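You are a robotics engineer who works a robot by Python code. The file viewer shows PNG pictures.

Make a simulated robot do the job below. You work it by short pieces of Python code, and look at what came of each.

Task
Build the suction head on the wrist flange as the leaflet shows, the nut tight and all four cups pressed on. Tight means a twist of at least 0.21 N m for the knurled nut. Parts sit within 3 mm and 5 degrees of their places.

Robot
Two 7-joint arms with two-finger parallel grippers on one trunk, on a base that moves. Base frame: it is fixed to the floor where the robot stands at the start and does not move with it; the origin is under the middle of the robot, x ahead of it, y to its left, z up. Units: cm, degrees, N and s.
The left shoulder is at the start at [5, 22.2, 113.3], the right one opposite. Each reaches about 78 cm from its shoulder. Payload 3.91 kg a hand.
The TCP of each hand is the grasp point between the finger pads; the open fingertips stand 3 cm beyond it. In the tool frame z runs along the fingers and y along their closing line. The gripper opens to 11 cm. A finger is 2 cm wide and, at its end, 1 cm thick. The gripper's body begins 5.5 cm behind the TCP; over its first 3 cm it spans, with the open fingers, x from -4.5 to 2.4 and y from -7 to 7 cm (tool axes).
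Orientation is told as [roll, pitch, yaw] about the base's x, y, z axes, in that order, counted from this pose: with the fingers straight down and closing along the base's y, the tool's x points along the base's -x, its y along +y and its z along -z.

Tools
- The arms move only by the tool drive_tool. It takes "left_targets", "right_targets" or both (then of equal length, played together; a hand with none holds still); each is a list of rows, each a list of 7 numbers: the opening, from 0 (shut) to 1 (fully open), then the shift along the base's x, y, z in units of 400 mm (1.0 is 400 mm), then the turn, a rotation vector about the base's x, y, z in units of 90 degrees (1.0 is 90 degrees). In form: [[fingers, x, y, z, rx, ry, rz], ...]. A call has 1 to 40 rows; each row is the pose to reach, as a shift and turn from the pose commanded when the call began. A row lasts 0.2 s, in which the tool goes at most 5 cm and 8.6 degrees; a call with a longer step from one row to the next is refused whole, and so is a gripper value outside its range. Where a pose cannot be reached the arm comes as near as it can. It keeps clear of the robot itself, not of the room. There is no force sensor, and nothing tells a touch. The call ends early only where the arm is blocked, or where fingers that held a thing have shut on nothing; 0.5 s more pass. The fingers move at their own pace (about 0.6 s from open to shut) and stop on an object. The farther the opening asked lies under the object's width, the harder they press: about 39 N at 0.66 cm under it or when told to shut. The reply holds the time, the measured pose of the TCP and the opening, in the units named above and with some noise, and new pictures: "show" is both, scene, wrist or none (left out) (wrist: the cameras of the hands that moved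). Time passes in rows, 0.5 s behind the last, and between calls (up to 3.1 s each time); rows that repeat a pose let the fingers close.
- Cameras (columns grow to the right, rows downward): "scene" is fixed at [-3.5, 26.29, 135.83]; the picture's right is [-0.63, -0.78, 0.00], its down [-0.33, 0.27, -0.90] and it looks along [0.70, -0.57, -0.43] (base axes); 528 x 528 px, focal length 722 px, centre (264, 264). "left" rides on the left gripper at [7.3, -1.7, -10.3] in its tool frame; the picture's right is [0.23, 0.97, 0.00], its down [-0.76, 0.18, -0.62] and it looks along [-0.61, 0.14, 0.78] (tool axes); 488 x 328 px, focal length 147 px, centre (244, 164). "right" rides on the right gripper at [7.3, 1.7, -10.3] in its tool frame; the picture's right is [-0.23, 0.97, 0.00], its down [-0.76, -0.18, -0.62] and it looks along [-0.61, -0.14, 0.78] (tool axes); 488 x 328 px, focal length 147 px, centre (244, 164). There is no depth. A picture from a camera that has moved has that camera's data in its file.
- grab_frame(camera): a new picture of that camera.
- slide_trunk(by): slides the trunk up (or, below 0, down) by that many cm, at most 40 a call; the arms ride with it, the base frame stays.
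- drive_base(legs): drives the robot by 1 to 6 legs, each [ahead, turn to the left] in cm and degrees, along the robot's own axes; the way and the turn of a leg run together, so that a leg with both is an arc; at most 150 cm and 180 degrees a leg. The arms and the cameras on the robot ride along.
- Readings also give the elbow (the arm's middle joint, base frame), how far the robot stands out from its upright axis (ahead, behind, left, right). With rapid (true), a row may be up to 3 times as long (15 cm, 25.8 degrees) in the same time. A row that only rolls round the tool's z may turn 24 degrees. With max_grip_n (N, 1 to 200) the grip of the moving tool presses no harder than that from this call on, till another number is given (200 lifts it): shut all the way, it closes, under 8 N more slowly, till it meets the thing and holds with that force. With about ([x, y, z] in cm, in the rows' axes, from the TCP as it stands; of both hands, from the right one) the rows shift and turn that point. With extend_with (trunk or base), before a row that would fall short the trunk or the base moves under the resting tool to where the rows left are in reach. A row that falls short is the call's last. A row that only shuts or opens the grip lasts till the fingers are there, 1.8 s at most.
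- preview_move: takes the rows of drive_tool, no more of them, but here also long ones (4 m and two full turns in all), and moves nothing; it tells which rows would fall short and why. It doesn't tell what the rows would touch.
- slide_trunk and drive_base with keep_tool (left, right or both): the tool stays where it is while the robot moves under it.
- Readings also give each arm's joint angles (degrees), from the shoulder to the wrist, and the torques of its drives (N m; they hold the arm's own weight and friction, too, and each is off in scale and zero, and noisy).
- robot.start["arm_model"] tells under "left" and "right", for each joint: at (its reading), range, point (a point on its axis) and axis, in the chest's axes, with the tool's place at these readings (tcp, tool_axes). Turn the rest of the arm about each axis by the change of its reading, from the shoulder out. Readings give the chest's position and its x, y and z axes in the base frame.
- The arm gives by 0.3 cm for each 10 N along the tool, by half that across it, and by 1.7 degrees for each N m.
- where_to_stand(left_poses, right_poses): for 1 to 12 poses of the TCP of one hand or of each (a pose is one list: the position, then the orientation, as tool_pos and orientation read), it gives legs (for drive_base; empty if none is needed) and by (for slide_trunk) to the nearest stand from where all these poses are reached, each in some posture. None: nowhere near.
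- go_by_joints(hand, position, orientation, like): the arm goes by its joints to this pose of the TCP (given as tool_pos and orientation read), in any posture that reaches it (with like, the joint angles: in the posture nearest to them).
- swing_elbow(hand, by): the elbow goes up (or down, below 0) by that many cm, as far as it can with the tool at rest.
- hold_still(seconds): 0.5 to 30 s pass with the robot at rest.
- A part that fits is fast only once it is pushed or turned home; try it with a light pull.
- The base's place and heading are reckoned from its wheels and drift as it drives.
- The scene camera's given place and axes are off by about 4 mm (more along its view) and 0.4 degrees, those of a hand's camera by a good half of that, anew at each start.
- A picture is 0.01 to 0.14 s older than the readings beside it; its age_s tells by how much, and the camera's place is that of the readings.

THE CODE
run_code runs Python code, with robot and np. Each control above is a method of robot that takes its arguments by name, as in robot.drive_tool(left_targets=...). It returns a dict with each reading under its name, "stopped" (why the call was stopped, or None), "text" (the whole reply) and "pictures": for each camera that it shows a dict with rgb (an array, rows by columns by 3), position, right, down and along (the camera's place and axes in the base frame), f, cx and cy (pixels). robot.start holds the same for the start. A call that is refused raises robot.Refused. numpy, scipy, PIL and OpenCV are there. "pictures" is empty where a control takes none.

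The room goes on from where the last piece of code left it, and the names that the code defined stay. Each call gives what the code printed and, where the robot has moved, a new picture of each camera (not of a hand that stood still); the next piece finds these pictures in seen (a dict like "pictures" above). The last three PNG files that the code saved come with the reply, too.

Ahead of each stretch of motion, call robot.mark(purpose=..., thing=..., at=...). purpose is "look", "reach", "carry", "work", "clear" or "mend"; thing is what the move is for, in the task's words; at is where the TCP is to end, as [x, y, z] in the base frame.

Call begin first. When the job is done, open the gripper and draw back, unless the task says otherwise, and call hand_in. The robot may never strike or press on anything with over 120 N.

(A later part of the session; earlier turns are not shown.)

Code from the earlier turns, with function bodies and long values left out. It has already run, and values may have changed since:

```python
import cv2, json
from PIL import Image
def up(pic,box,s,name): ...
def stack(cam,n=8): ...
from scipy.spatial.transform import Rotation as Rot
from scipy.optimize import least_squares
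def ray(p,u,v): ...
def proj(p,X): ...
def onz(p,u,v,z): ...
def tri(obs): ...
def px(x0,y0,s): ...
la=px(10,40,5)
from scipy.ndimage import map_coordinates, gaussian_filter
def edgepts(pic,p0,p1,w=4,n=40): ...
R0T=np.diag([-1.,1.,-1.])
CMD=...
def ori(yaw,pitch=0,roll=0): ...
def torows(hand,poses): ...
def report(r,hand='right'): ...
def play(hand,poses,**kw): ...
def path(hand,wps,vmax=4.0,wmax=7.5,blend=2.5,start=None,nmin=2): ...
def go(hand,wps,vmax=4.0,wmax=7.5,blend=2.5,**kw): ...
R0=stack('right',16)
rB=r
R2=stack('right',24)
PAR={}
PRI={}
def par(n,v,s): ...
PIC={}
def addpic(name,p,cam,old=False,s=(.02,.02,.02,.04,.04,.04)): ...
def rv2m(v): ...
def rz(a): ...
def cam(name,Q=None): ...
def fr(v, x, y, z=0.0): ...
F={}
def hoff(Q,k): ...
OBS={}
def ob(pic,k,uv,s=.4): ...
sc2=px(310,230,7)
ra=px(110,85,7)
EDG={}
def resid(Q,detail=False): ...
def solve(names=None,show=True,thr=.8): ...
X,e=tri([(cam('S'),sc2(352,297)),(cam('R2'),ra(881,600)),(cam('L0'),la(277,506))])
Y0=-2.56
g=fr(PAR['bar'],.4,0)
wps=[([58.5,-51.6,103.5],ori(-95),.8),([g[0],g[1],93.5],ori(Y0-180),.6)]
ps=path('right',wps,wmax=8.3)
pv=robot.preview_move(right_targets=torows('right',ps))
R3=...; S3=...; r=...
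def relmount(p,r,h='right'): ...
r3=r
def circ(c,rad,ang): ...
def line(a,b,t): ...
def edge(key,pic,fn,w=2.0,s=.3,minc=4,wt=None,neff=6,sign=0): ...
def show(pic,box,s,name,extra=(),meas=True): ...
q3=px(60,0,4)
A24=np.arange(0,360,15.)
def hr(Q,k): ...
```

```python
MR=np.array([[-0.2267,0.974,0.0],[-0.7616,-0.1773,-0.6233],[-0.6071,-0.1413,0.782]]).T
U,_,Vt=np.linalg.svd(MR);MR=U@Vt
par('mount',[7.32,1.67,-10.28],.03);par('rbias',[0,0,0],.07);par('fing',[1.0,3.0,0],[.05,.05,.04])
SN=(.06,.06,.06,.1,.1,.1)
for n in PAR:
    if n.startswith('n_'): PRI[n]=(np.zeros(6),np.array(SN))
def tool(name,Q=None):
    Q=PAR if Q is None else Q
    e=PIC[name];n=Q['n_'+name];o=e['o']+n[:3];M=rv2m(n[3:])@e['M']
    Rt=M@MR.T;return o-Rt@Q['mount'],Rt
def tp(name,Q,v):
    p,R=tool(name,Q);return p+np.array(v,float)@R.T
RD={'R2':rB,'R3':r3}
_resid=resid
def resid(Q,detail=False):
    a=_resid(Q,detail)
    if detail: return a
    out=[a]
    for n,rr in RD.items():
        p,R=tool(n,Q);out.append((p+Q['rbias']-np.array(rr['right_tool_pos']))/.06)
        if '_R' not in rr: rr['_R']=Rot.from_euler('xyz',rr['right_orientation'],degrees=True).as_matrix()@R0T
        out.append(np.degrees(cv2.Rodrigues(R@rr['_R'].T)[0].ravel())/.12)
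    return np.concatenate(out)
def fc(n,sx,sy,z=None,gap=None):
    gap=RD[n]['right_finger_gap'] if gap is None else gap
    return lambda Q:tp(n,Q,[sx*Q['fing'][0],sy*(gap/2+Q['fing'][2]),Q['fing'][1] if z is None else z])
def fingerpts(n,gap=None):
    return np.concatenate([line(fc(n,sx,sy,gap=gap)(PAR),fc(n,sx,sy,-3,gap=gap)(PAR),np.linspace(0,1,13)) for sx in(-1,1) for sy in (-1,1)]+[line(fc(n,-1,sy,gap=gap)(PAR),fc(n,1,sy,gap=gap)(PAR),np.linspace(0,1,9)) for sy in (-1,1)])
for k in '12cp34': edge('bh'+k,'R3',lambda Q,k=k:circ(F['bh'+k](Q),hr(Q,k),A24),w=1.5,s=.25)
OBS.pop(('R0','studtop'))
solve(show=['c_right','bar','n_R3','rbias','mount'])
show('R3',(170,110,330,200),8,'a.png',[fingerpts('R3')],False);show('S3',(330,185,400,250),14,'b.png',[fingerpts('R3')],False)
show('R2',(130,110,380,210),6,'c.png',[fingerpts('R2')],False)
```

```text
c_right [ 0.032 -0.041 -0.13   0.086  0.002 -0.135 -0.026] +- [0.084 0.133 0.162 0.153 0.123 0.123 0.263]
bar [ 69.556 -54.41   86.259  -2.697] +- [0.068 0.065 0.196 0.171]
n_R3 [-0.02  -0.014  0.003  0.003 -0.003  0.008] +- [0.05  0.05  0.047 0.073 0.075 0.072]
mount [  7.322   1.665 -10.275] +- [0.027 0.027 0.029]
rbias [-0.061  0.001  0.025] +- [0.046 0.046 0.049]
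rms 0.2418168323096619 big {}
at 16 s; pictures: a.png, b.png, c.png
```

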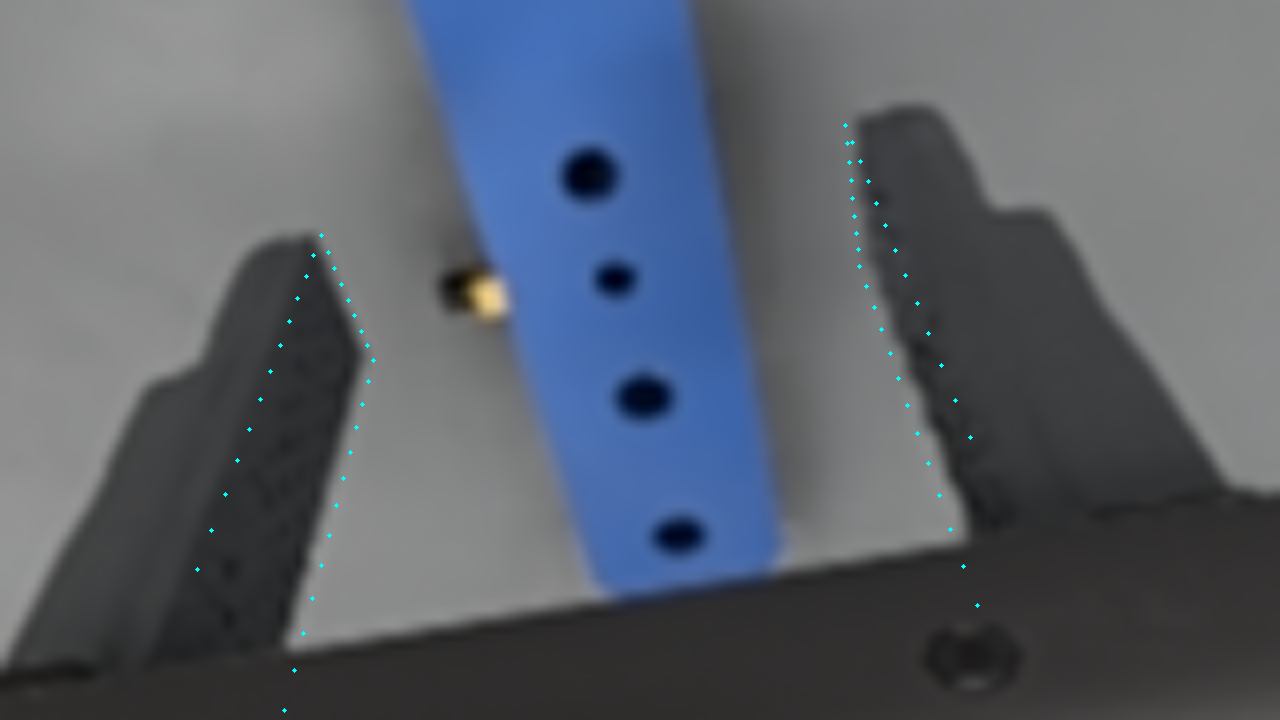

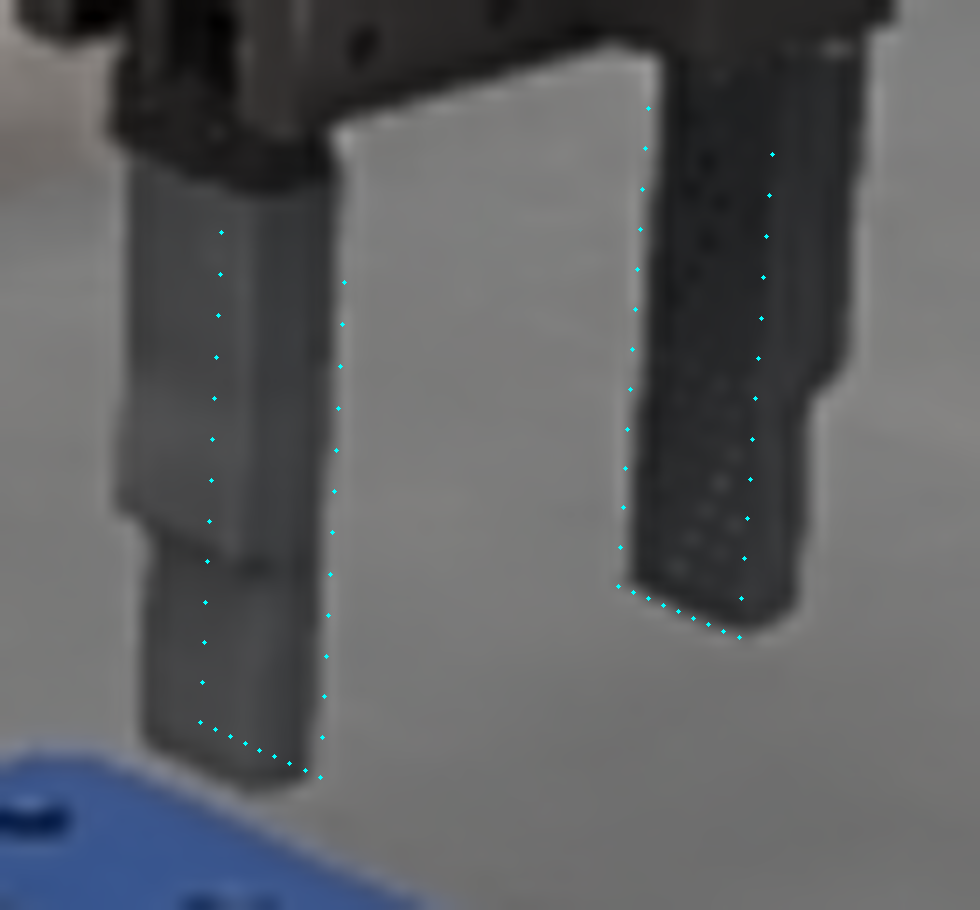

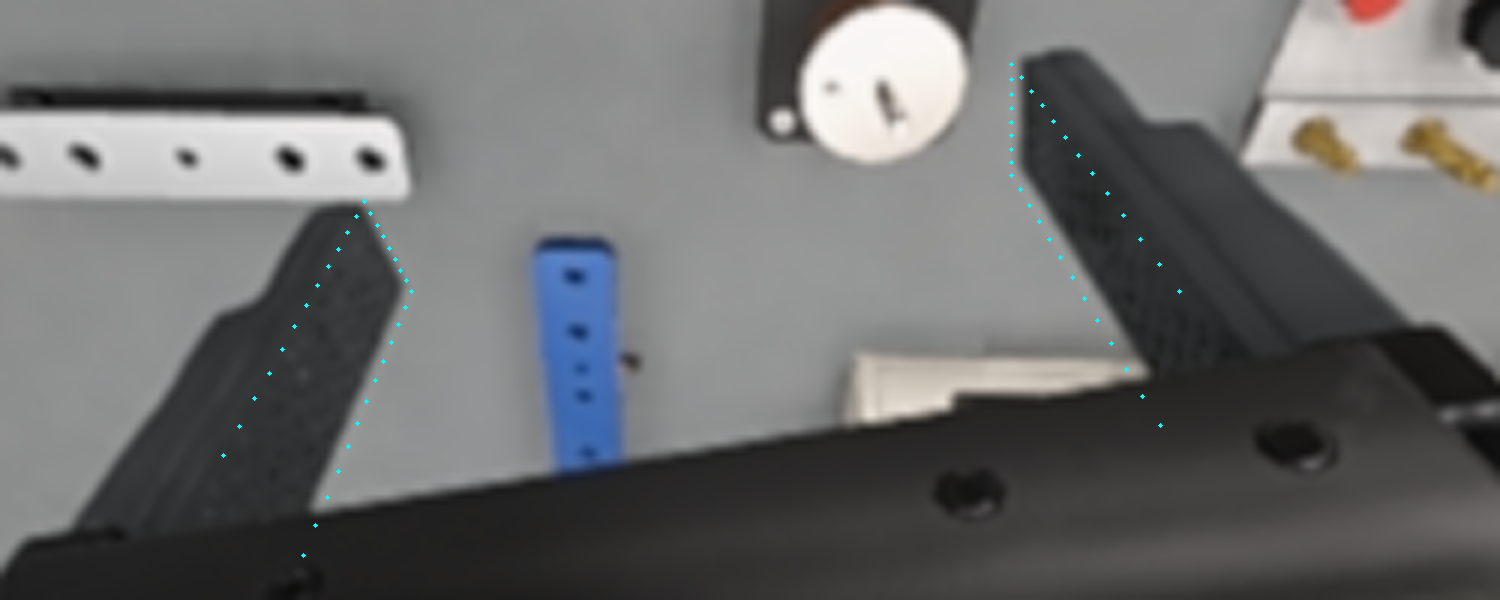

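```python
par('fing',[0.98,2.98,0.09],[.06,.05,.1])
T9=np.linspace(.12,.88,9)
def fingedges(n,sides=(-1,1),gap=None):
    for sy in sides:
        edge('ft%d'%sy,n,lambda Q,sy=sy:line(fc(n,1,sy,gap=gap)(Q),fc(n,-1,sy,gap=gap)(Q),T9),neff=3,w=1.5)
        edge('fb%d'%sy,n,lambda Q,sy=sy:line(fc(n,-1,sy,gap=gap)(Q),fc(n,-1,sy,-1.5,gap=gap)(Q),T9),neff=3,w=1.5)
        edge('fe%d'%sy,n,lambda Q,sy=sy:line(fc(n,1,sy,gap=gap)(Q),fc(n,1,sy,gap=gap)(Q)+tool(n,Q)[1]@[0,sy*.55,0],np.linspace(.45,1,4)),neff=1,w=1.5)
fingedges('R2');fingedges('R3')
edge('f1','S3',lambda Q:line(fc('R3',1,1)(Q),fc('R3',1,1,-3)(Q),T9),neff=3,w=1.5)
edge('f2','S3',lambda Q:line(fc('R3',-1,-1)(Q),fc('R3',-1,-1,-3)(Q),T9),neff=3,w=1.5)
edge('f3','S3',lambda Q:line(fc('R3',1,1)(Q),fc('R3',-1,1)(Q),T9),neff=2,w=1.5)
tt=np.r_[np.linspace(0.03,.42,9),np.linspace(.7,.95,6)]
edge('bbot','S',lambda Q:line(fr(Q['bar'],9,Q['bardim'][0],-Q['bardim'][2]),fr(Q['bar'],-9,Q['bardim'][0],-Q['bardim'][2]),tt))
edge('btop','S',lambda Q:line(fr(Q['bar'],9,Q['bardim'][0]),fr(Q['bar'],-9,Q['bardim'][0]),tt))
edge('bfar','S',lambda Q:line(fr(Q['bar'],9,-Q['bardim'][0]),fr(Q['bar'],-9,-Q['bardim'][0]),tt))
import time;t0=time.time()
solve(show=['c_scene','c_right','bar','bardim','fl','fldim','tray','n_R3','rbias','mount','fing'],thr=.45);print(time.time()-t0)
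print(tool('R3'),CMD['right']['p'])
```

```text
c_scene [-0.103 -0.408  0.025  0.255  0.12   0.435  0.144] +- [0.216 0.173 0.334 0.086 0.11  0.082 0.273]
c_right [ 0.027  0.079 -0.037  0.216  0.018 -0.122 -0.165] +- [0.038 0.053 0.081 0.115 0.089 0.079 0.253]
tray [ 49.878 -12.291  85.367  -2.565] +- [0.093 0.092 0.106 0.117]
fl [ 50.269 -40.327  89.918  -2.579] +- [0.064 0.057 0.093 0.3  ]
fldim [3.298 4.041 3.508 2.004 0.898] +- [0.016 0.042 0.053 0.021 0.054]
bar [ 69.491 -54.388  86.302  -2.682] +- [0.051 0.049 0.08  0.124]
n_R3 [-0.022 -0.012  0.009 -0.002 -0.016  0.017] +- [0.049 0.049 0.046 0.072 0.073 0.07 ]
bardim [2.015 9.9   1.375 0.556 0.428 0.296] +- [0.012 0.3   0.029 0.007 0.014 0.015]
mount [  7.319   1.665 -10.276] +- [0.026 0.026 0.028]
rbias [-0.059 -0.     0.027] +- [0.046 0.046 0.049]
fing [0.967 2.983 0.104] +- [0.014 0.048 0.018]
rms 0.22337234880358184 big {('L0', 'pintop'): np.float64(0.55), ('L2', 'blackL'): np.float64(0.61), ('R3', 'bh3'): np.float64(0.46), ('R3', 'bh4'): np.float64(0.46)}
0.6518878936767578
(array([ 70.48 , -54.694,  93.431]), array([[ 0.999, -0.043,  0.002],
       [-0.043, -0.999, -0.003],
       [ 0.002,  0.003, -1.   ]])) [ 70.208 -54.702  93.5  ]
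at 16 s; pictures: none, as the robot has not moved
```

```python
CMD['right']['p']=CMD['right']['p']+[.2,-.03,-.04]
def grip(g,n=1,hand='right'):
    return lambda ps: ps+[(ps[-1][0],ps[-1][1],g)]*n
NP=[3]
def snap(r,n=12,scene=True):
    NP[0]+=1;k=NP[0]
    addpic('R%d'%k,stack('right',n),'right',s=SN);RD['R%d'%k]=r;PIC['R%d'%k]['cmd']=dict(CMD['right'])
    if scene: addpic('S%d'%k,stack('scene',n),'scene')
    print('pic',k,'camtool-cmd',tool('R%d'%k)[0]-CMD['right']['p'],'read-cmd',np.array(r['right_tool_pos'])-CMD['right']['p'])
    return k
g=fr(PAR['bar'],.4,0);G=[g[0],g[1],88.22]
robot.mark(purpose='reach',thing='blue bar',at=[float(x) for x in G])
ps=path('right',[(G,ori(-182.65),.5)],vmax=2.0)
ps=ps+[(ps[-1][0],ps[-1][1],0.0)]
r=play('right',ps,max_grip_n=30)
k=snap(r)
show('R%d'%k,(150,0,350,200),6,'a.png',[fingerpts('R%d'%k)]+[circ(F['bh'+j](PAR),hr(PAR,j),A24) for j in '12cp34'],False);up(PIC['S%d'%k]['p'],(310,200,430,300),9,'b.png')
```

```text
t 17.0 stop None pos [70.05, -54.54, 91.59] ori [0.1, 0.1, 177.5] gap 5.92
   cmd [ 69.891 -54.407  88.22 ] q [-66.6, 146.5, 5.6, 47.6, -20.0, 64.0, -6.7] tau [13.21, 2.97, 1.16, -4.44, -0.11, 0.02, -0.02] chest [8.17, -17.44, 113.37]
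pic 4 camtool-cmd [ 0.1   -0.227  3.547] read-cmd [ 0.159 -0.133  3.37 ]
at 17 s; pictures: scene, right, a.png, b.png
```

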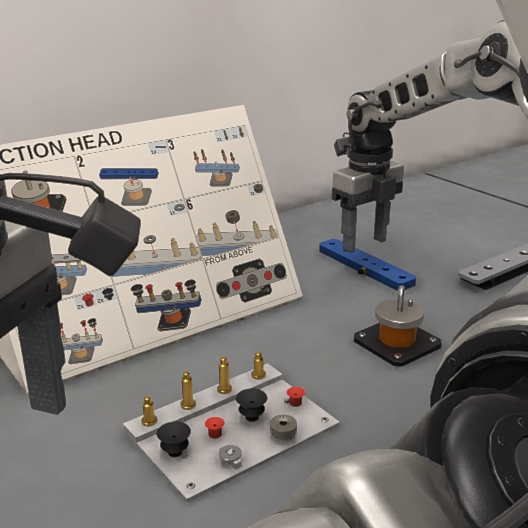

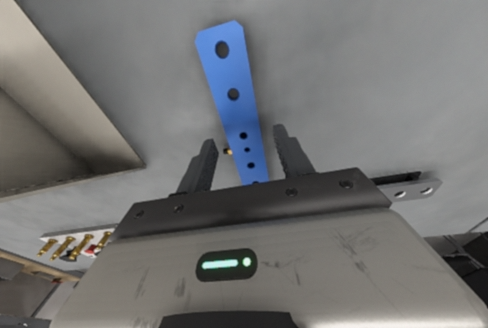

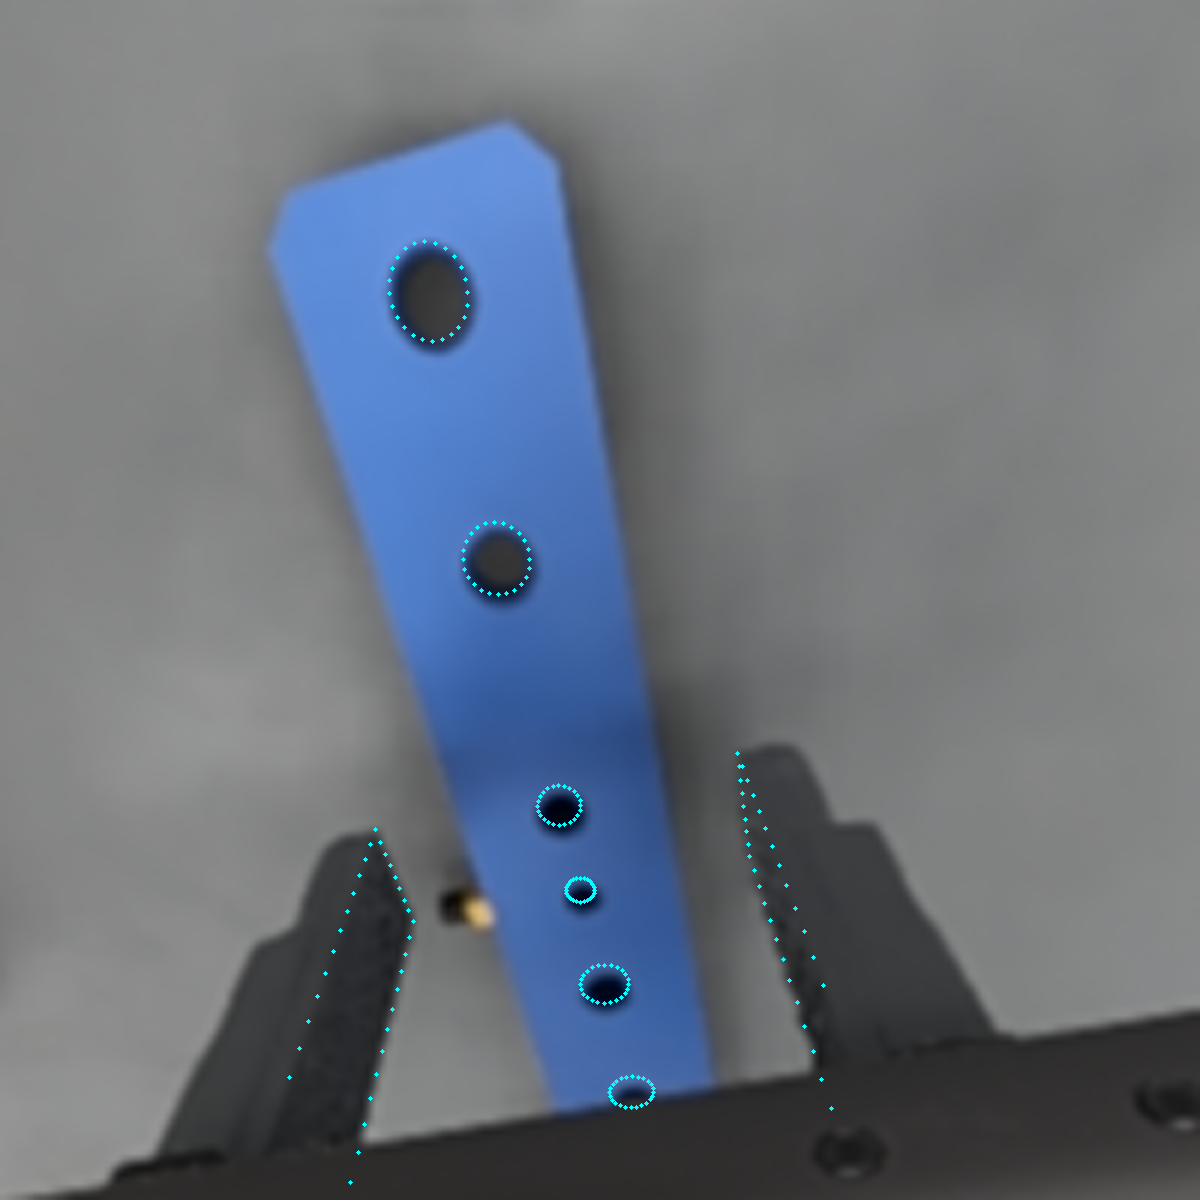

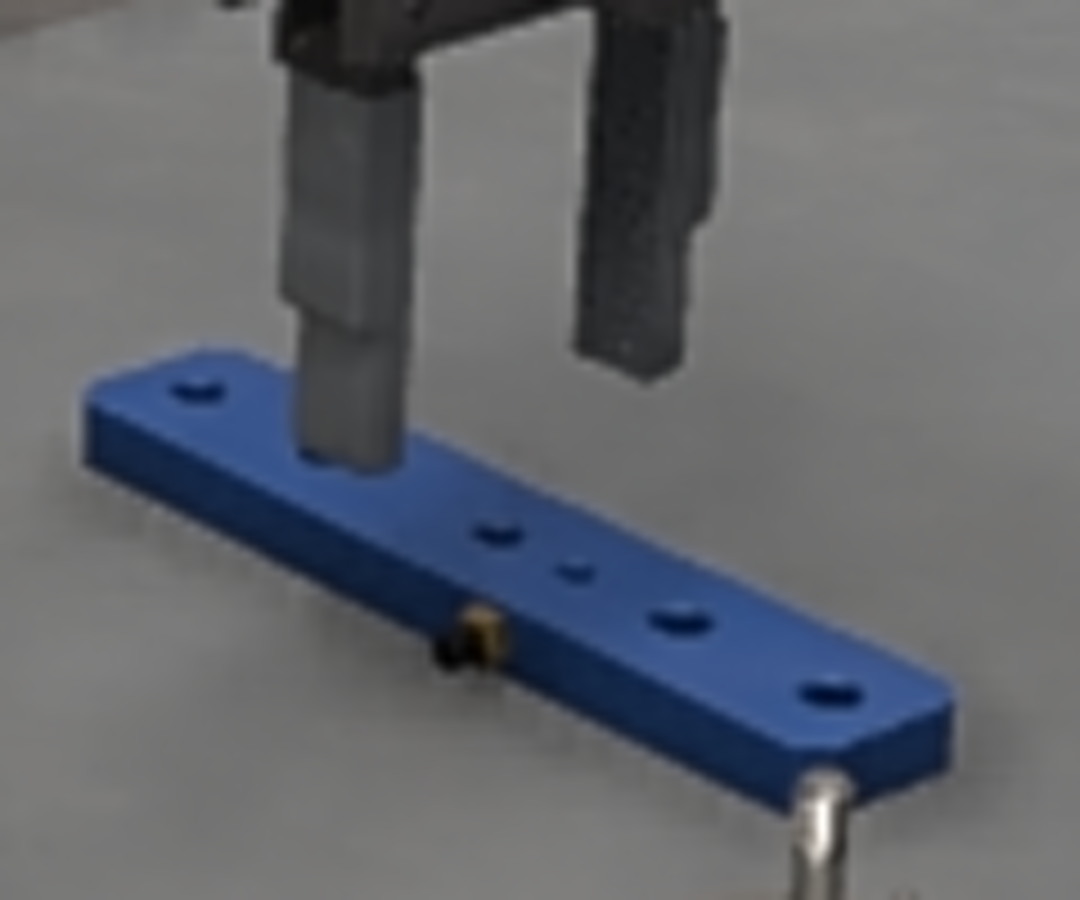

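```python
print(r['text']);print([np.round(p[0],2) for p in ps])
AM=robot.start['arm_model']['right']
def fk(q):
    R=np.eye(3);t=np.zeros(3);el=None
    for i in range(7):
        a=np.array(AM['axis'][i]);a=a/np.linalg.norm(a);p=np.array(AM['point'][i])
        if i==3: el=R@p+t
        Ri=rv2m(a*(q[i]-AM['at'][i]))
        t=t+R@(p-Ri@p);R=R@Ri
    return R@np.array(AM['tcp'])+t,R@np.array(AM['tool_axes']).T,el
CH=np.array(r3['chest position']);CR=np.array(r3['chest axes']).T
p,R,el=fk(r3['right_joint angles']);print(CH+CR@p,CH+CR@el)
RG=np.array(AM['range'])
def ikfam(P,yaw,cz=113.3,q0=None):
    c=CH.copy();c[2]=cz
    pt=CR.T@(np.array(P)-c);Rt=CR.T@rz(yaw)@R0T;out=[]
    rng=np.random.default_rng(0)
    for t in range(60):
        q=rng.uniform(RG[:,0],RG[:,1]);q[5]=abs(q[5])
        def f(q):
            p,R,el=fk(q);return np.r_[p-pt,20*cv2.Rodrigues(R@Rt.T)[0].ravel()]
        s=least_squares(f,q,bounds=(RG[:,0],RG[:,1]),max_nfev=40)
        if s.cost<1e-3 and s.x[5]>0: out.append(np.r_[s.x,c+CR@fk(s.x)[2]])
    out=np.array(out);return out[np.argsort(out[:,9])]
print(np.round(ikfam(G,-182.6)[::2],0))
```

```text
time_s: 17.0
left_tool_pos: [30.58, 18.5, 112.1]
left_orientation: [0.0, -0.1, 31.2]
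left_finger_gap: 10.99
left_joint angles: [120.0, 76.6, -83.0, 124.0, 117.8, -115.0, 74.1]
left_joint torques: [3.55, -4.0, 5.23, -2.56, -0.05, 0.03, 0.22]
left_elbow: [10.79, 34.69, 117.74]
right_tool_pos: [70.05, -54.54, 91.59]
right_orientation: [0.1, 0.1, 177.5]
right_finger_gap: 5.92
right_joint angles: [-66.6, 146.5, 5.6, 47.6, -20.0, 64.0, -6.7]
right_joint torques: [13.21, 2.97, 1.16, -4.44, -0.11, 0.02, -0.02]
right_elbow: [43.64, -49.64, 121.58]
right hand out of reach, approached as far as the arm can: row 3 (row 3: joint 1, 2 at its end (1 is at the shoulder); short by 1.8 cm and 0.0 degrees)
right joints allow a turn about the tool's z of: [170.0, -160.0]
trunk travel left (down, up): [-37.5, 10.7]
robot x, y, heading: [7.93, -17.55, 11.0]
stands out: [63.0, 29.3, 57.1, 54.4]
chest position: [8.17, -17.44, 113.37]
chest axes: [[0.9813, 0.1925, 0.0], [-0.1925, 0.9813, 0.0], [0.0, 0.0, 1.0]]
[array([ 70.34, -54.69,  92.82]), array([ 70.22, -54.61,  91.53]), array([ 70.05, -54.51,  89.87]), array([ 69.95, -54.44,  88.77]), array([ 69.89, -54.41,  88.22]), array([ 69.89, -54.41,  88.22])]
[ 70.217 -54.688  93.457] [ 43.009 -50.832 121.392]
[[  69.   48.  -57.   46. -112.   92.    7.   41.  -55.  107.]
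 [  79.   50.  -80.   46.  -96.   86.    9.   41.  -56.  110.]
 [  87.    6.  101.   46.   85.   81.  -38.   47.  -37.  112.]
 [  91.    7.  109.   46.   76.   77.  -37.   47.  -38.  113.]
 [  95.    8.  118.   46.   66.   73.  -36.   47.  -39.  115.]
 [ 103.   44. -142.   46.  -52.   68.    4.   43.  -53.  117.]]
at 17 s; pictures: none, as the robot has not moved
```

```python
def baredges(n,w=2.0,holes='12cp3'):
    for j in holes: edge('bh'+j,n,lambda Q,j=j:circ(F['bh'+j](Q),hr(Q,j),A24),w=w,s=.25)
    edge('bs1',n,lambda Q:line(fr(Q['bar'],8.8,Q['bardim'][0]),fr(Q['bar'],-8.5,Q['bardim'][0]),np.r_[np.linspace(0,.5,12),np.linspace(.75,.9,4)]),wt=[-1,0,1])
    edge('bs2',n,lambda Q:line(fr(Q['bar'],8.8,-Q['bardim'][0]),fr(Q['bar'],-8.5,-Q['bardim'][0]),np.linspace(0,.9,17)),wt=[-1,0,1])
baredges('R4');solve(['n_R4']);baredges('R4',1.2);fingedges('R4')
edge('f1','S4',lambda Q:line(fc('R4',1,1)(Q),fc('R4',1,1,-3)(Q),T9),neff=3,w=2)
edge('f2','S4',lambda Q:line(fc('R4',-1,-1,2)(Q),fc('R4',-1,-1,-3)(Q),T9),neff=3,w=2)
edge('f3','S4',lambda Q:line(fc('R4',1,1)(Q),fc('R4',-1,1)(Q),T9),neff=2,w=2)
solve(show=['c_right','bar','bardim','fl','tray','n_R3','n_R4','rbias','mount','fing'],thr=.5)
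print(tool('R3')[0],tool('R4')[0])
for P_,y_ in (([55.5,-5,90],-92.6),([55,-20,90],-92.6),([45.2,-8.5,88.5],-182.6),([50.3,-40.3,96],-92.6),([50,-48.5,101],-92.6),([45,-38,108],-92.6)):
    print(P_);print(np.round(ikfam(P_,y_,110)[::3],0))
```

```text
rms 0.2522726204180631 big {}
c_right [ 0.026  0.046  0.02   0.131  0.006 -0.097 -0.236] +- [0.036 0.051 0.074 0.109 0.084 0.074 0.246]
tray [ 49.916 -12.352  85.414  -2.579] +- [0.089 0.087 0.103 0.113]
fl [ 50.287 -40.345  89.983  -2.619] +- [0.06  0.053 0.087 0.298]
bar [ 69.454 -54.389  86.394  -2.776] +- [0.041 0.039 0.071 0.108]
n_R3 [-0.05  -0.023  0.081  0.003  0.009 -0.014] +- [0.04  0.04  0.039 0.069 0.07  0.062]
bardim [2.011 9.9   1.374 0.563 0.425 0.301] +- [0.009 0.3   0.029 0.005 0.009 0.01 ]
mount [  7.311   1.671 -10.283] +- [0.025 0.025 0.028]
rbias [-0.035  0.017 -0.017] +- [0.041 0.041 0.045]
fing [0.96  2.98  0.083] +- [0.012 0.048 0.014]
n_R4 [ 0.049  0.034 -0.123  0.016 -0.029  0.041] +- [0.04  0.04  0.039 0.073 0.071 0.063]
rms 0.24388682988674412 big {('L0', 'pintop'): np.float64(0.55), ('L2', 'blackL'): np.float64(0.6), ('R3', 'bh3'): np.float64(0.51), ('R3', 'bh4'): np.float64(0.51), ('R4', 'bh3'): np.float64(0.59)}
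[ 70.456 -54.695  93.5  ] [ 70.051 -54.595  91.634]
[55.5, -5, 90]
[[  64.   -6.  -49.   68. -134.  115.  -22.   43.  -29.   98.]
 [  86.    4.  -86.   68.  -95.   92.  -12.   46.  -32.  108.]
 [ 104.    0. -114.   68.  -68.   74.  -15.   45.  -31.  116.]]
[55, -20, 90]
[[  62.   25.  -53.   97. -115.  114.  -18.   44.  -44.   98.]
 [  73.   30.  -69.   96. -104.  104.  -14.   45.  -46.  103.]
 [  83.   32.  -83.   97.  -95.   94.  -13.   46.  -47.  107.]
 [ 109.   28. -118.   96.  -74.   71.  -15.   45.  -45.  118.]]
[45.2, -8.5, 88.5]
[[  62.    8.  -64.   99. -116.  114.   93.   44.  -35.   97.]
 [  77.   13.  -81.   99. -101.   98.   99.   46.  -37.  104.]
 [ 102.   11. -108.   99.  -80.   73.   99.   46.  -36.  116.]
 [ 124.   -2. -132.   99.  -53.   49.   87.   42.  -31.  125.]]
[50.3, -40.3, 96]
[[  56.   64.  -38.  118.  -94.  114.  -30.   35.  -62.  103.]
 [  61.   66.  -45.  118.  -92.  111.  -29.   34.  -62.  105.]
 [ 123.   70. -117.  118.  -79.   88.  -31.   33.  -63.  116.]
 [ 144.  -23.  144.  118.   49.   52. -133.   33.  -25.  132.]
 [ 146.  -20.  147.  118.   45.   50. -130.   32.  -26.  133.]]
[50, -48.5, 101]
[[  60.   78.  -36.  113.  -86.  115.  -43.   30.  -65.  108.]
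 [ 104.   82.  -85.  113.  -81.  106.  -44.   28.  -66.  112.]
 [  -7.  114.   11.  113.  -67.   84.  -51.   26.  -64.  122.]
 [ 143.  -16.  129.  113.   44.   61. -142.   34.  -28.  133.]]
[45, -38, 108]
[[105.  67. -70. 120. -66. 115. -16.  35. -62. 114.]
 [107.  67. -73. 120. -66. 114. -17.  35. -62. 115.]
 [110.  67. -77. 120. -65. 113. -17.  34. -62. 115.]
 [129.  68. -98. 120. -63. 106. -20.  33. -62. 118.]
 [-18. 121.  42. 120. -55.  92. -29.  28. -61. 125.]]
at 17 s; pictures: none, as the robot has not moved
```

```python
pv=robot.preview_move(right_targets=[[.5,0,0,0,0,0,0]]);print(pv['text'])
robot.mark(purpose='reach',thing='blue bar',at=[70.0,-54.5,88.3])
r=robot.slide_trunk(by=-3.3);print(r['text'])
CMD['right']={'p':np.array([70.05,-54.595,88.33]),'R':ori(-182.58),'g':.54}
pv=robot.preview_move(right_targets=[[.5,0,0,0,0,0,0]]);print(pv['text'])
_play=play
def play(hand,poses,**kw):
    pv=robot.preview_move(**{hand+'_targets':torows(hand,poses)})
    if 'every row is in reach' not in pv['text']: raise RuntimeError(pv['text'])
    r=_play(hand,poses,**kw)
    for l in r['text'].split('\n'):
        if not any(l.startswith(x) for x in('time_s','left_','right_','trunk travel','robot x','stands','chest','right joints allow')): print('   >>',l)
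    return r
k=snap(r)
show('R%d'%k,(150,0,350,200),5,'a.png',[fingerpts('R%d'%k)]+[circ(F['bh'+j](PAR),hr(PAR,j),A24) for j in '12cp34'],False);up(PIC['S%d'%k]['p'],(310,200,430,300),8,'b.png')
```

```text
every row is in reach
time_s: 18.0
left_tool_pos: [30.63, 18.51, 108.76]
left_orientation: [0.0, -0.1, 31.3]
left_finger_gap: 10.99
left_joint angles: [119.6, 76.5, -82.4, 123.8, 118.0, -115.3, 74.2]
left_joint torques: [3.45, -4.04, 5.0, -2.24, -0.18, 0.07, 0.19]
left_elbow: [10.55, 34.84, 114.42]
right_tool_pos: [69.88, -54.57, 88.31]
right_orientation: [0.1, 0.1, 177.5]
right_finger_gap: 5.92
right_joint angles: [-66.4, 146.7, 5.1, 47.7, -19.5, 64.1, -6.9]
right_joint torques: [13.21, 3.22, 0.96, -4.41, -0.02, -0.11, -0.04]
right_elbow: [44.04, -49.69, 118.13]
trunk travel left (down, up): [-34.2, 14.0]
robot x, y, heading: [7.93, -17.55, 11.0]
stands out: [63.0, 29.3, 57.1, 54.4]
chest position: [8.11, -17.39, 109.8]
chest axes: [[0.9813, 0.1925, 0.0], [-0.1925, 0.9813, -0.0001], [0.0, 0.0001, 1.0]]
every row is in reach
pic 5 camtool-cmd [0.033 0.111 0.068] read-cmd [-0.17   0.025 -0.02 ]
at 18 s; pictures: scene, right, left, a.png, b.png
```

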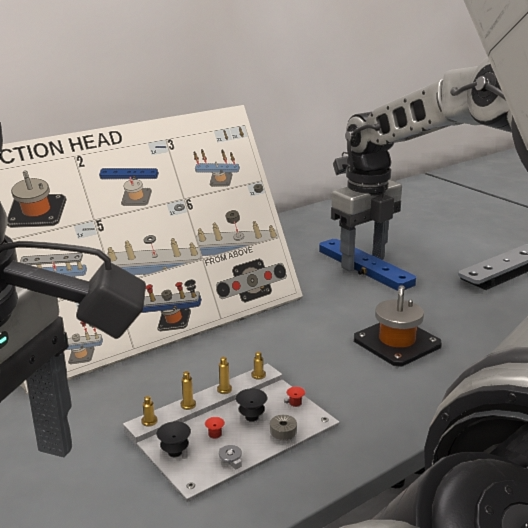

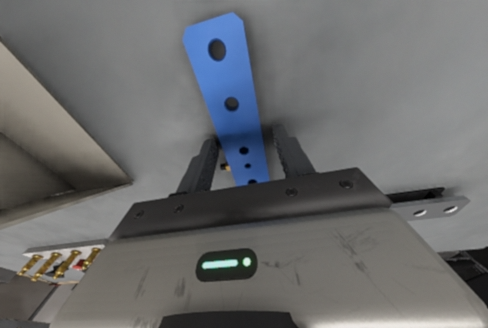

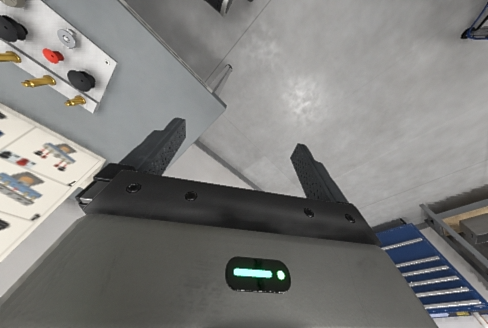

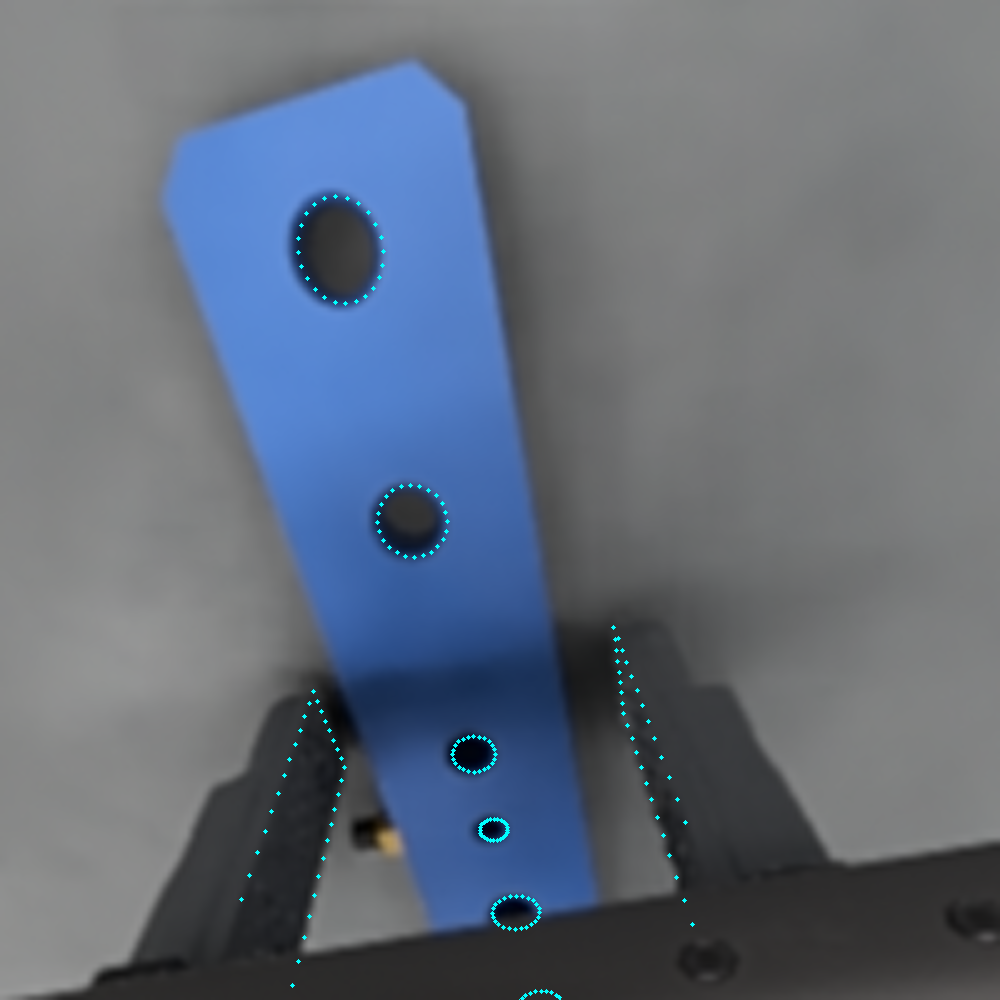

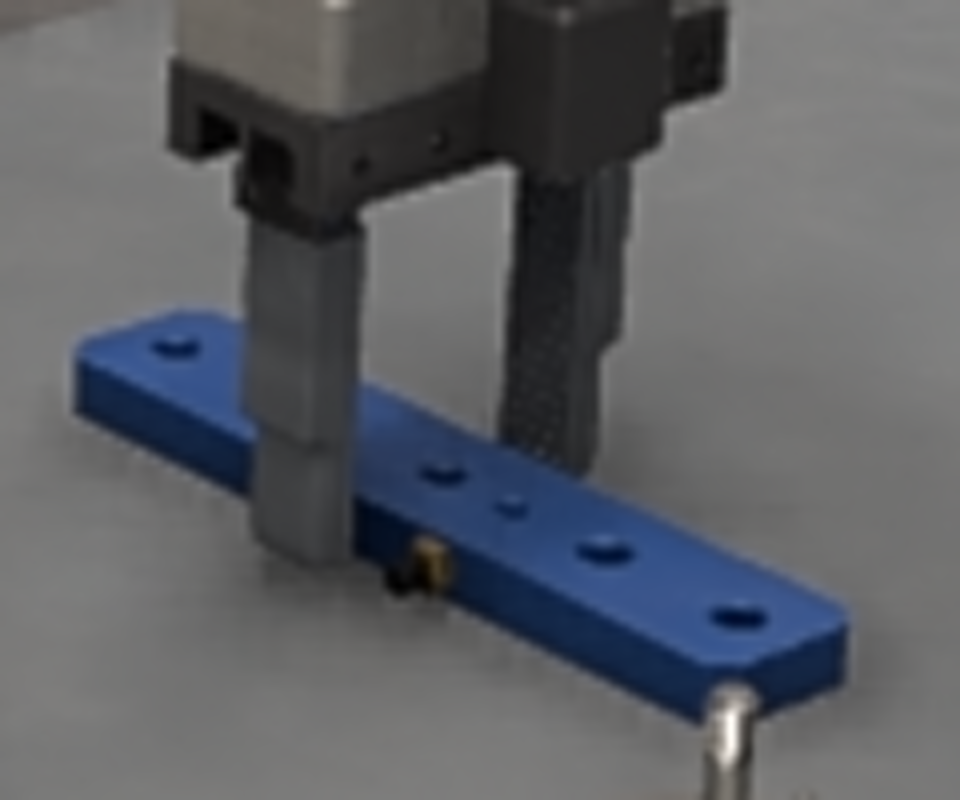

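```python
baredges('R5',holes='12cp');EDG.pop(('R5','bs1'));EDG.pop(('R5','bs2'))
for sy in (1,-1): edge('bs%d'%sy,'R5',lambda Q,sy=sy:line(fr(Q['bar'],8.8,sy*Q['bardim'][0]),fr(Q['bar'],0,sy*Q['bardim'][0]),np.linspace(0,1,15)),wt=[-1,0,1])
solve(show=['c_right','bar','fl','n_R5'],thr=.6);print(tool('R5')[0])
c=CMD['right']
r=play('right',[(c['p'],c['R'],0.0)],max_grip_n=35)
if 3.6<r['right_finger_gap']<4.2:
    off=rz(-PAR['bar'][3])@(tool('R5')[0]-PAR['bar'][:3]);print('off',off)
    H=fr(PAR['fl'],0,off[0]);H[2]=98.2
    robot.mark(purpose='carry',thing='blue bar',at=[float(H[0]),float(H[1]),93.3])
    r=go('right',[([69.6,-54.6,95.5],ori(-182.6),0),([57,-51,99],ori(-135),0),([H[0]+.5,H[1]-1.5,99],ori(-97),0),(H,ori(-92.6),0)],blend=4)
    k=snap(r)
    up(PIC['R%d'%k]['p'],(150,0,350,200),6,'a.png');up(PIC['S%d'%k]['p'],(330,220,480,370),8,'b.png')
```

```text
c_right [ 0.033  0.043  0.017  0.113  0.005 -0.096 -0.221] +- [0.036 0.05  0.073 0.106 0.084 0.074 0.242]
fl [ 50.293 -40.335  89.982  -2.643] +- [0.059 0.052 0.086 0.298]
bar [ 69.451 -54.376  86.394  -2.805] +- [0.038 0.035 0.067 0.103]
n_R5 [-0.021 -0.045 -0.009 -0.038  0.039  0.029] +- [0.035 0.035 0.036 0.075 0.073 0.062]
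rms 0.24923335013737494 big {('R4', 'bh3'): np.float64(0.65)}
[ 70.048 -54.546  88.39 ]
t 19.1 stop None pos [69.89, -54.53, 88.29] ori [0.1, 0.1, 177.6] gap 3.96
   cmd [ 70.05  -54.595  88.33 ] q [-66.4, 146.8, 5.1, 47.7, -19.5, 64.1, -6.8] tau [13.98, 3.21, 0.76, -4.26, -0.1, -0.08, -0.01] chest [8.11, -17.4, 109.81]
off [ 0.605 -0.14   1.996]
t 22.9 stop stopped in row 16 (right hand): the held thing left the tool; the commanded pose is now the measured one pos [50.56, -40.4, 98.52] ori [-0.1, 0.3, -94.7] gap 0.0
   cmd [ 50.321 -39.731  98.2  ] q [-21.5, 129.7, 18.3, 116.7, -59.0, 67.7, -39.7] tau [7.25, 5.09, 4.18, -2.47, 0.04, -0.01, -0.04] chest [8.12, -17.35, 110.03]
!!! time_s: 22.9
left_tool_pos: [30.63, 18.51, 108.71]
left_orientation: [0.0, -0.1, 31.2]
left_finger_gap: 10.99
left_joint angles: [119.5, 76.6, -82.5, 123.9, 117.8, -115.2, 74.2]
left_joint torques: [3.62, -3.93, 5.23, -2.68, -0.04, 0.05, 0.21]
left_elbow: [10.55, 34.84, 114.42]
right_tool_pos: [50.56, -40.4, 98.52]
right_orientation: [-0.1, 0.3, -94.7]
right_finger_gap: 0.0
right_joint angles: [-21.5, 129.7, 18.3, 116.7, -59.0, 67.7, -39.7]
right_joint torques: [7.25, 5.09, 4.18, -2.47, 0.04, -0.01, -0.04]
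right_elbow: [30.32, -58.81, 127.49]
right joints allow a turn about the tool's z of: [220.0, -140.0]
trunk travel left (down, up): [-34.2, 14.0]
robot x, y, heading: [7.93, -17.55, 11.0]
stands out: [43.2, 29.3, 57.1, 52.2]
chest position: [8.12, -17.35, 110.03]
chest axes: [[0.9813, 0.1925, 0.0], [-0.1925, 0.9813, -0.0001], [0.0, 0.0001, 1.0]]
stopped in row 16 (right hand): the held thing left the tool; the commanded pose is now the measured one
   >> stopped in row 16 (right hand): the held thing left the tool; the commanded pose is now the measured one
pic 6 camtool-cmd [ 0.53  -0.581  0.422] read-cmd [ 0.239 -0.669  0.32 ]
at 23 s; pictures: scene, right, a.png, b.png
```

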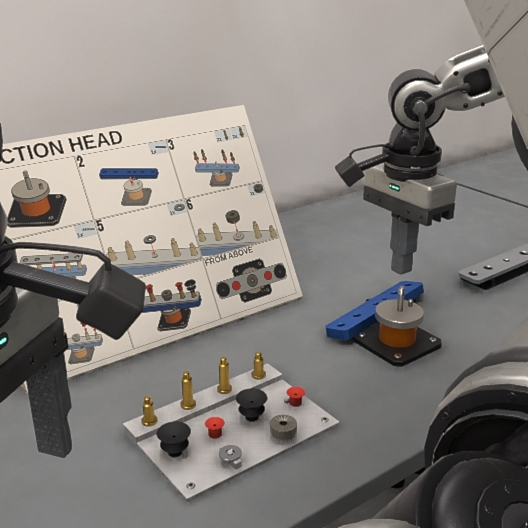

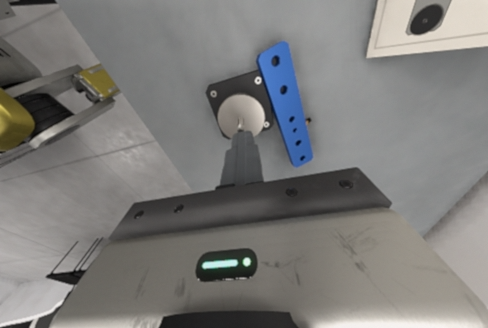

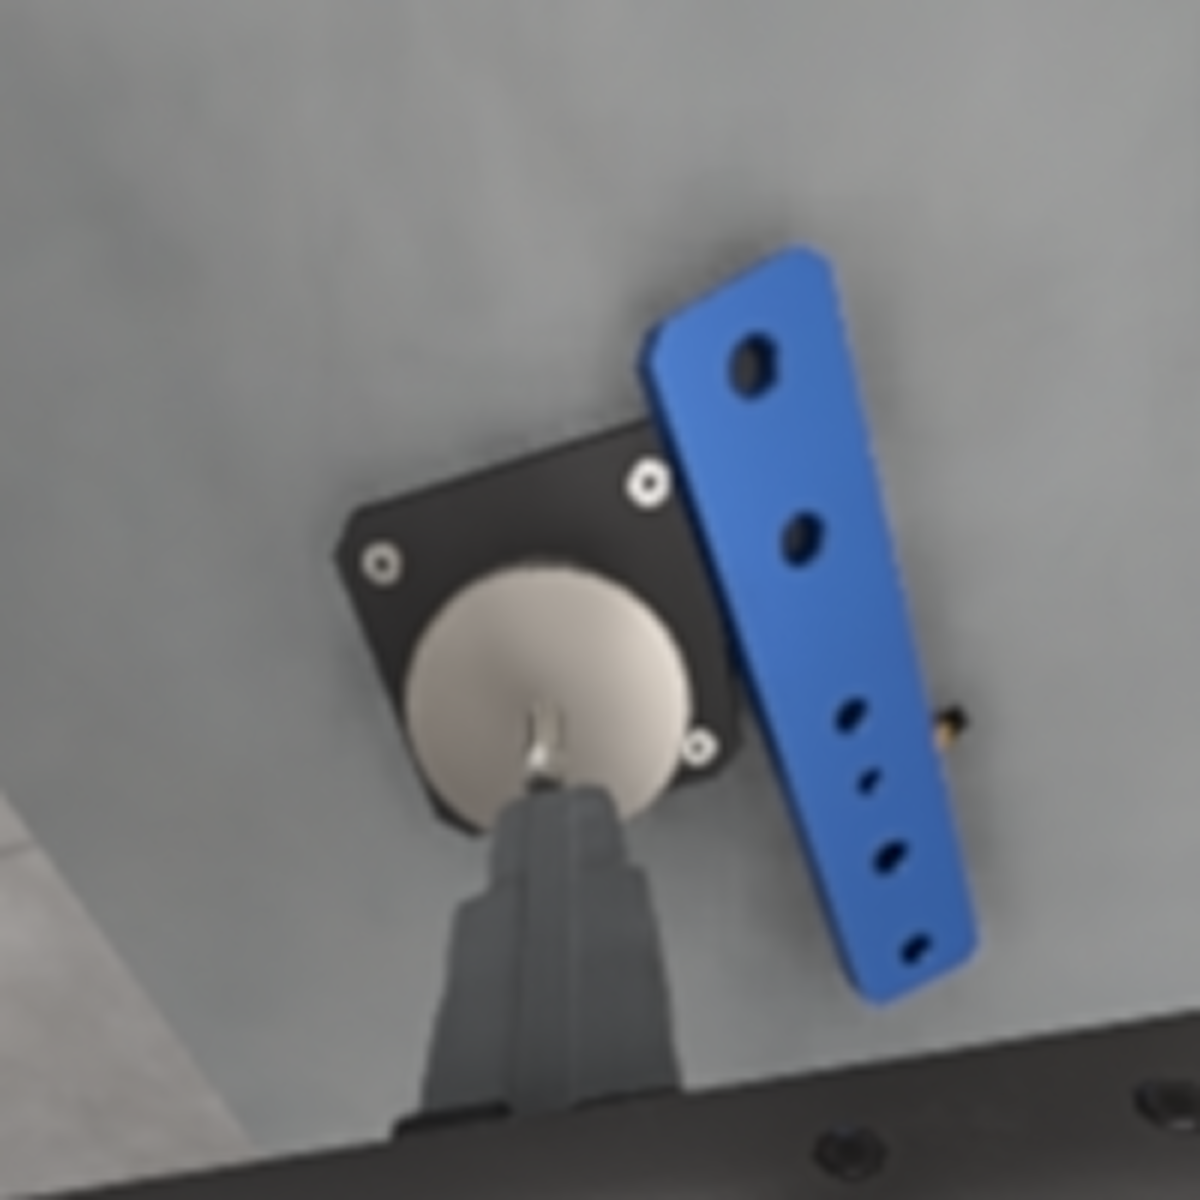

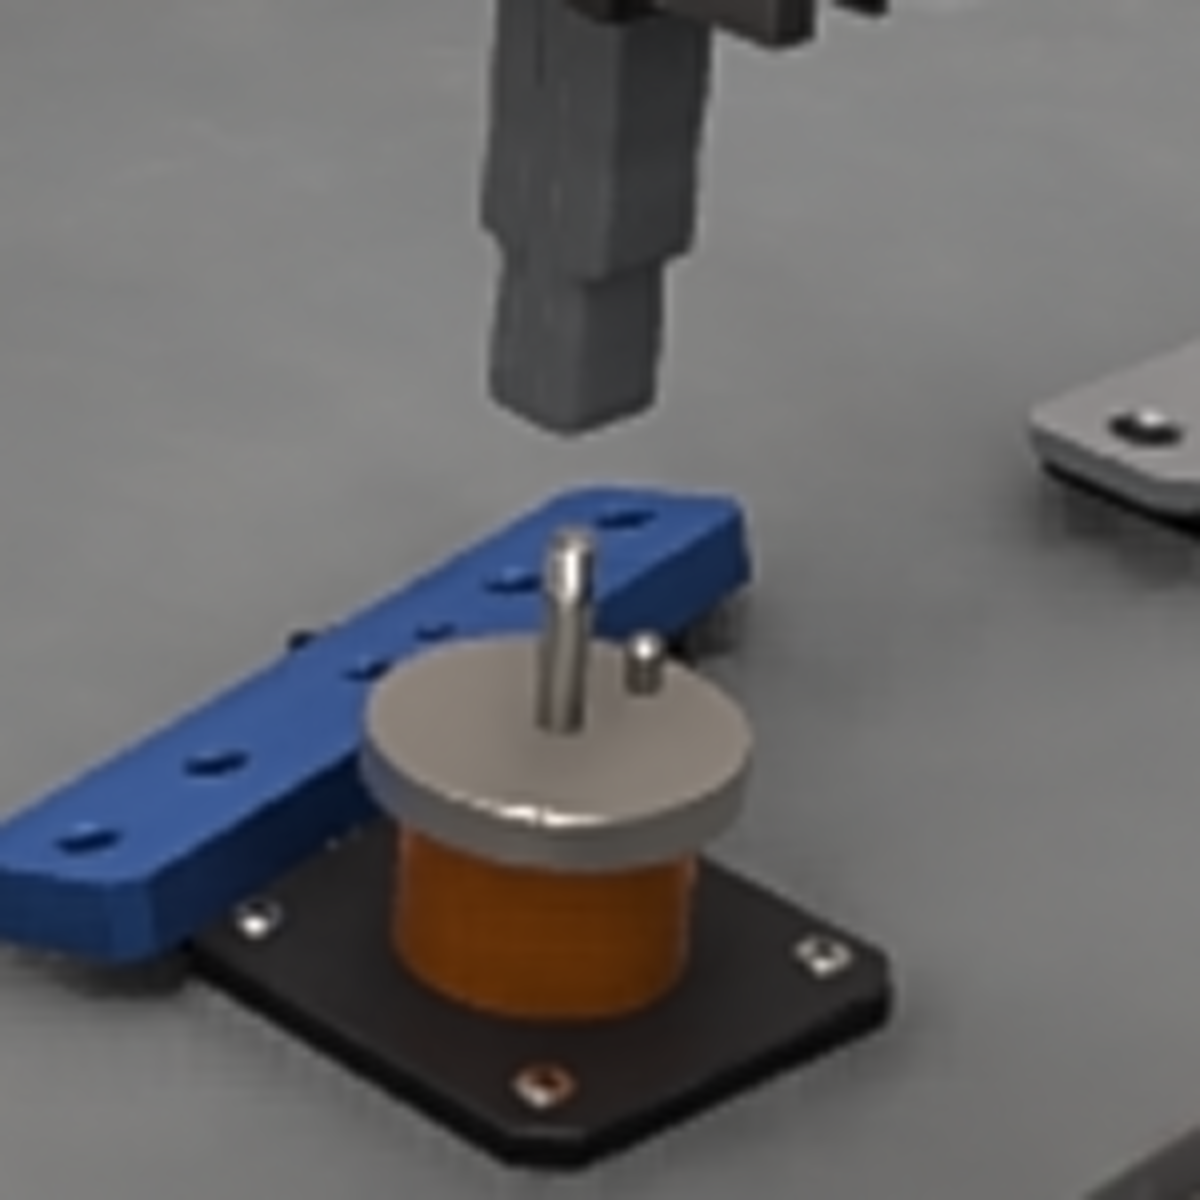

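```python
r6=r
q6=px(150,0,6);s6=px(330,220,8)
for k_,uv in dict(fs1=q6(649,483),fs2=q6(381,563),fs4=q6(698,747)).items(): ob('R6',k_,uv,.2)
par('disc',[3.15,.8,.4],[.2,.2,.05])
solve(['n_R6'],show=False)
edge('disc','R6',lambda Q:circ(Q['fl'][:3],Q['disc'][0],np.arange(-20,215,10.)),w=2)
edge('disc','R2',lambda Q:circ(Q['fl'][:3],Q['disc'][0],np.arange(0,360,10.)),w=1.5)
edge('disc','S6',lambda Q:circ(Q['fl'][:3]-[0,0,Q['disc'][1]],Q['disc'][0],np.arange(60,200,8.)),w=2)
def side(pic,c,rad,z0,z1,sg,t=np.linspace(0,1,8)):
    o=cam(pic)['position']
    d=np.array(c[:2])-o[:2];D=np.linalg.norm(d);d=d/D;n=np.array([-d[1],d[0]])*sg
    k=min(rad/D,.99);off=rad*(n*np.sqrt(1-k*k)-d*k)
    return line(np.r_[c[:2]+off,z0],np.r_[c[:2]+off,z1],t)
solve(show=['c_right','fl','fldim','disc','n_R6','rbias'],thr=.6);print(tool('R6'))
par('b2',[56.5,-43,86.7,98,0,0],[3,3,2,20,20,30])
def B2(Q,x,y=0,z=0,n='b2'):
    v=Q[n];return v[:3]+rz(v[3])@rv2m([0,v[4],0])@rv2m([v[5],0,0])@np.array([x,y,z],float)
for j in '12cp34': F['b2'+j]=lambda Q,j=j:B2(Q,hoff(Q,j))
for j,uv in {'1':q6(753,366),'2':q6(803,539),'c':q6(852,715),'p':q6(869,779),'3':q6(891,857),'4':q6(917,948)}.items(): ob('R6','b2'+j,uv,.3)
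for j,uv in {'1':s6(89,838),'2':s6(217,762),'c':s6(369,669),'p':s6(434,629),'3':s6(513,581),'4':s6(625,516)}.items(): ob('S6','b2'+j,uv,.3)
solve(['b2'])
PAR['b2'][5]=11
for it in range(2):
    for sy in (1,-1):
        edge('b2s%d'%sy,'R6',lambda Q,sy=sy:line(B2(Q,8.8,sy*Q['bardim'][0]),B2(Q,-8.8,sy*Q['bardim'][0]),np.linspace(0,1,19)),wt=[-1,0,1],w=1.5)
    edge('b2s-1','S6',lambda Q:line(B2(Q,8.8,-Q['bardim'][0]),B2(Q,-8.8,-Q['bardim'][0]),np.linspace(0,1,19)),wt=[-1,0,1],w=2)
    edge('b2s1','S6',lambda Q:line(B2(Q,8.8,Q['bardim'][0]),B2(Q,-8.8,Q['bardim'][0]),np.r_[np.linspace(0,.3,8),np.linspace(.85,1,4)]),w=2)
    solve(['b2'],thr=.6)
for x in (9,5,0,-5,-9): print(x,B2(PAR,x,2.01,-1.37),B2(PAR,x,-2.01,-1.37))
show('R6',(190,30,330,180),7,'a.png');show('S6',(315,270,450,370),8,'b.png')
```

```text
rms 0.2484632996609456 big {}
c_right [ 0.019  0.049  0.026  0.103 -0.    -0.082 -0.186] +- [0.035 0.049 0.071 0.098 0.081 0.071 0.228]
fl [ 50.333 -40.325  89.928  -2.697] +- [0.041 0.04  0.081 0.195]
fldim [3.298 4.004 3.528 1.989 0.93 ] +- [0.013 0.039 0.052 0.014 0.052]
rbias [-0.083 -0.018 -0.046] +- [0.036 0.035 0.041]
n_R6 [-0.086 -0.052 -0.011  0.01   0.091  0.014] +- [0.044 0.041 0.044 0.072 0.074 0.075]
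disc [3.156 0.943 0.4  ] +- [0.017 0.038 0.05 ]
rms 0.246900371524775 big {('R4', 'bh3'): np.float64(0.65)}
(array([ 50.732, -40.367,  98.612]), array([[ 0.083,  0.997,  0.   ],
       [ 0.997, -0.083,  0.004],
       [ 0.004, -0.   , -1.   ]]))
b2 [ 57.387 -43.732  86.87   97.55    0.097   0.   ] +- [ 0.019  0.023  0.027  0.149  0.2   30.   ]
rms 0.2455128946506129 big {}
b2 [ 57.352 -43.733  86.854  97.418   0.033  13.433] +- [0.013 0.019 0.018 0.103 0.15  0.38 ]
rms 0.2479817604829237 big {('R4', 'bh3'): np.float64(0.65)}
b2 [ 57.352 -43.733  86.854  97.427   0.03   13.447] +- [0.013 0.019 0.018 0.103 0.15  0.379]
rms 0.24813480808718172 big {('R4', 'bh3'): np.float64(0.65)}
9 [ 53.934 -35.103  85.984] [ 57.811 -34.598  85.049]
5 [ 54.451 -39.07   85.986] [ 58.329 -38.565  85.051]
0 [ 55.098 -44.028  85.989] [ 58.975 -43.523  85.054]
-5 [ 55.744 -48.986  85.991] [ 59.621 -48.481  85.057]
-9 [ 56.261 -52.952  85.993] [ 60.138 -52.447  85.059]
at 23 s; pictures: a.png, b.png
```

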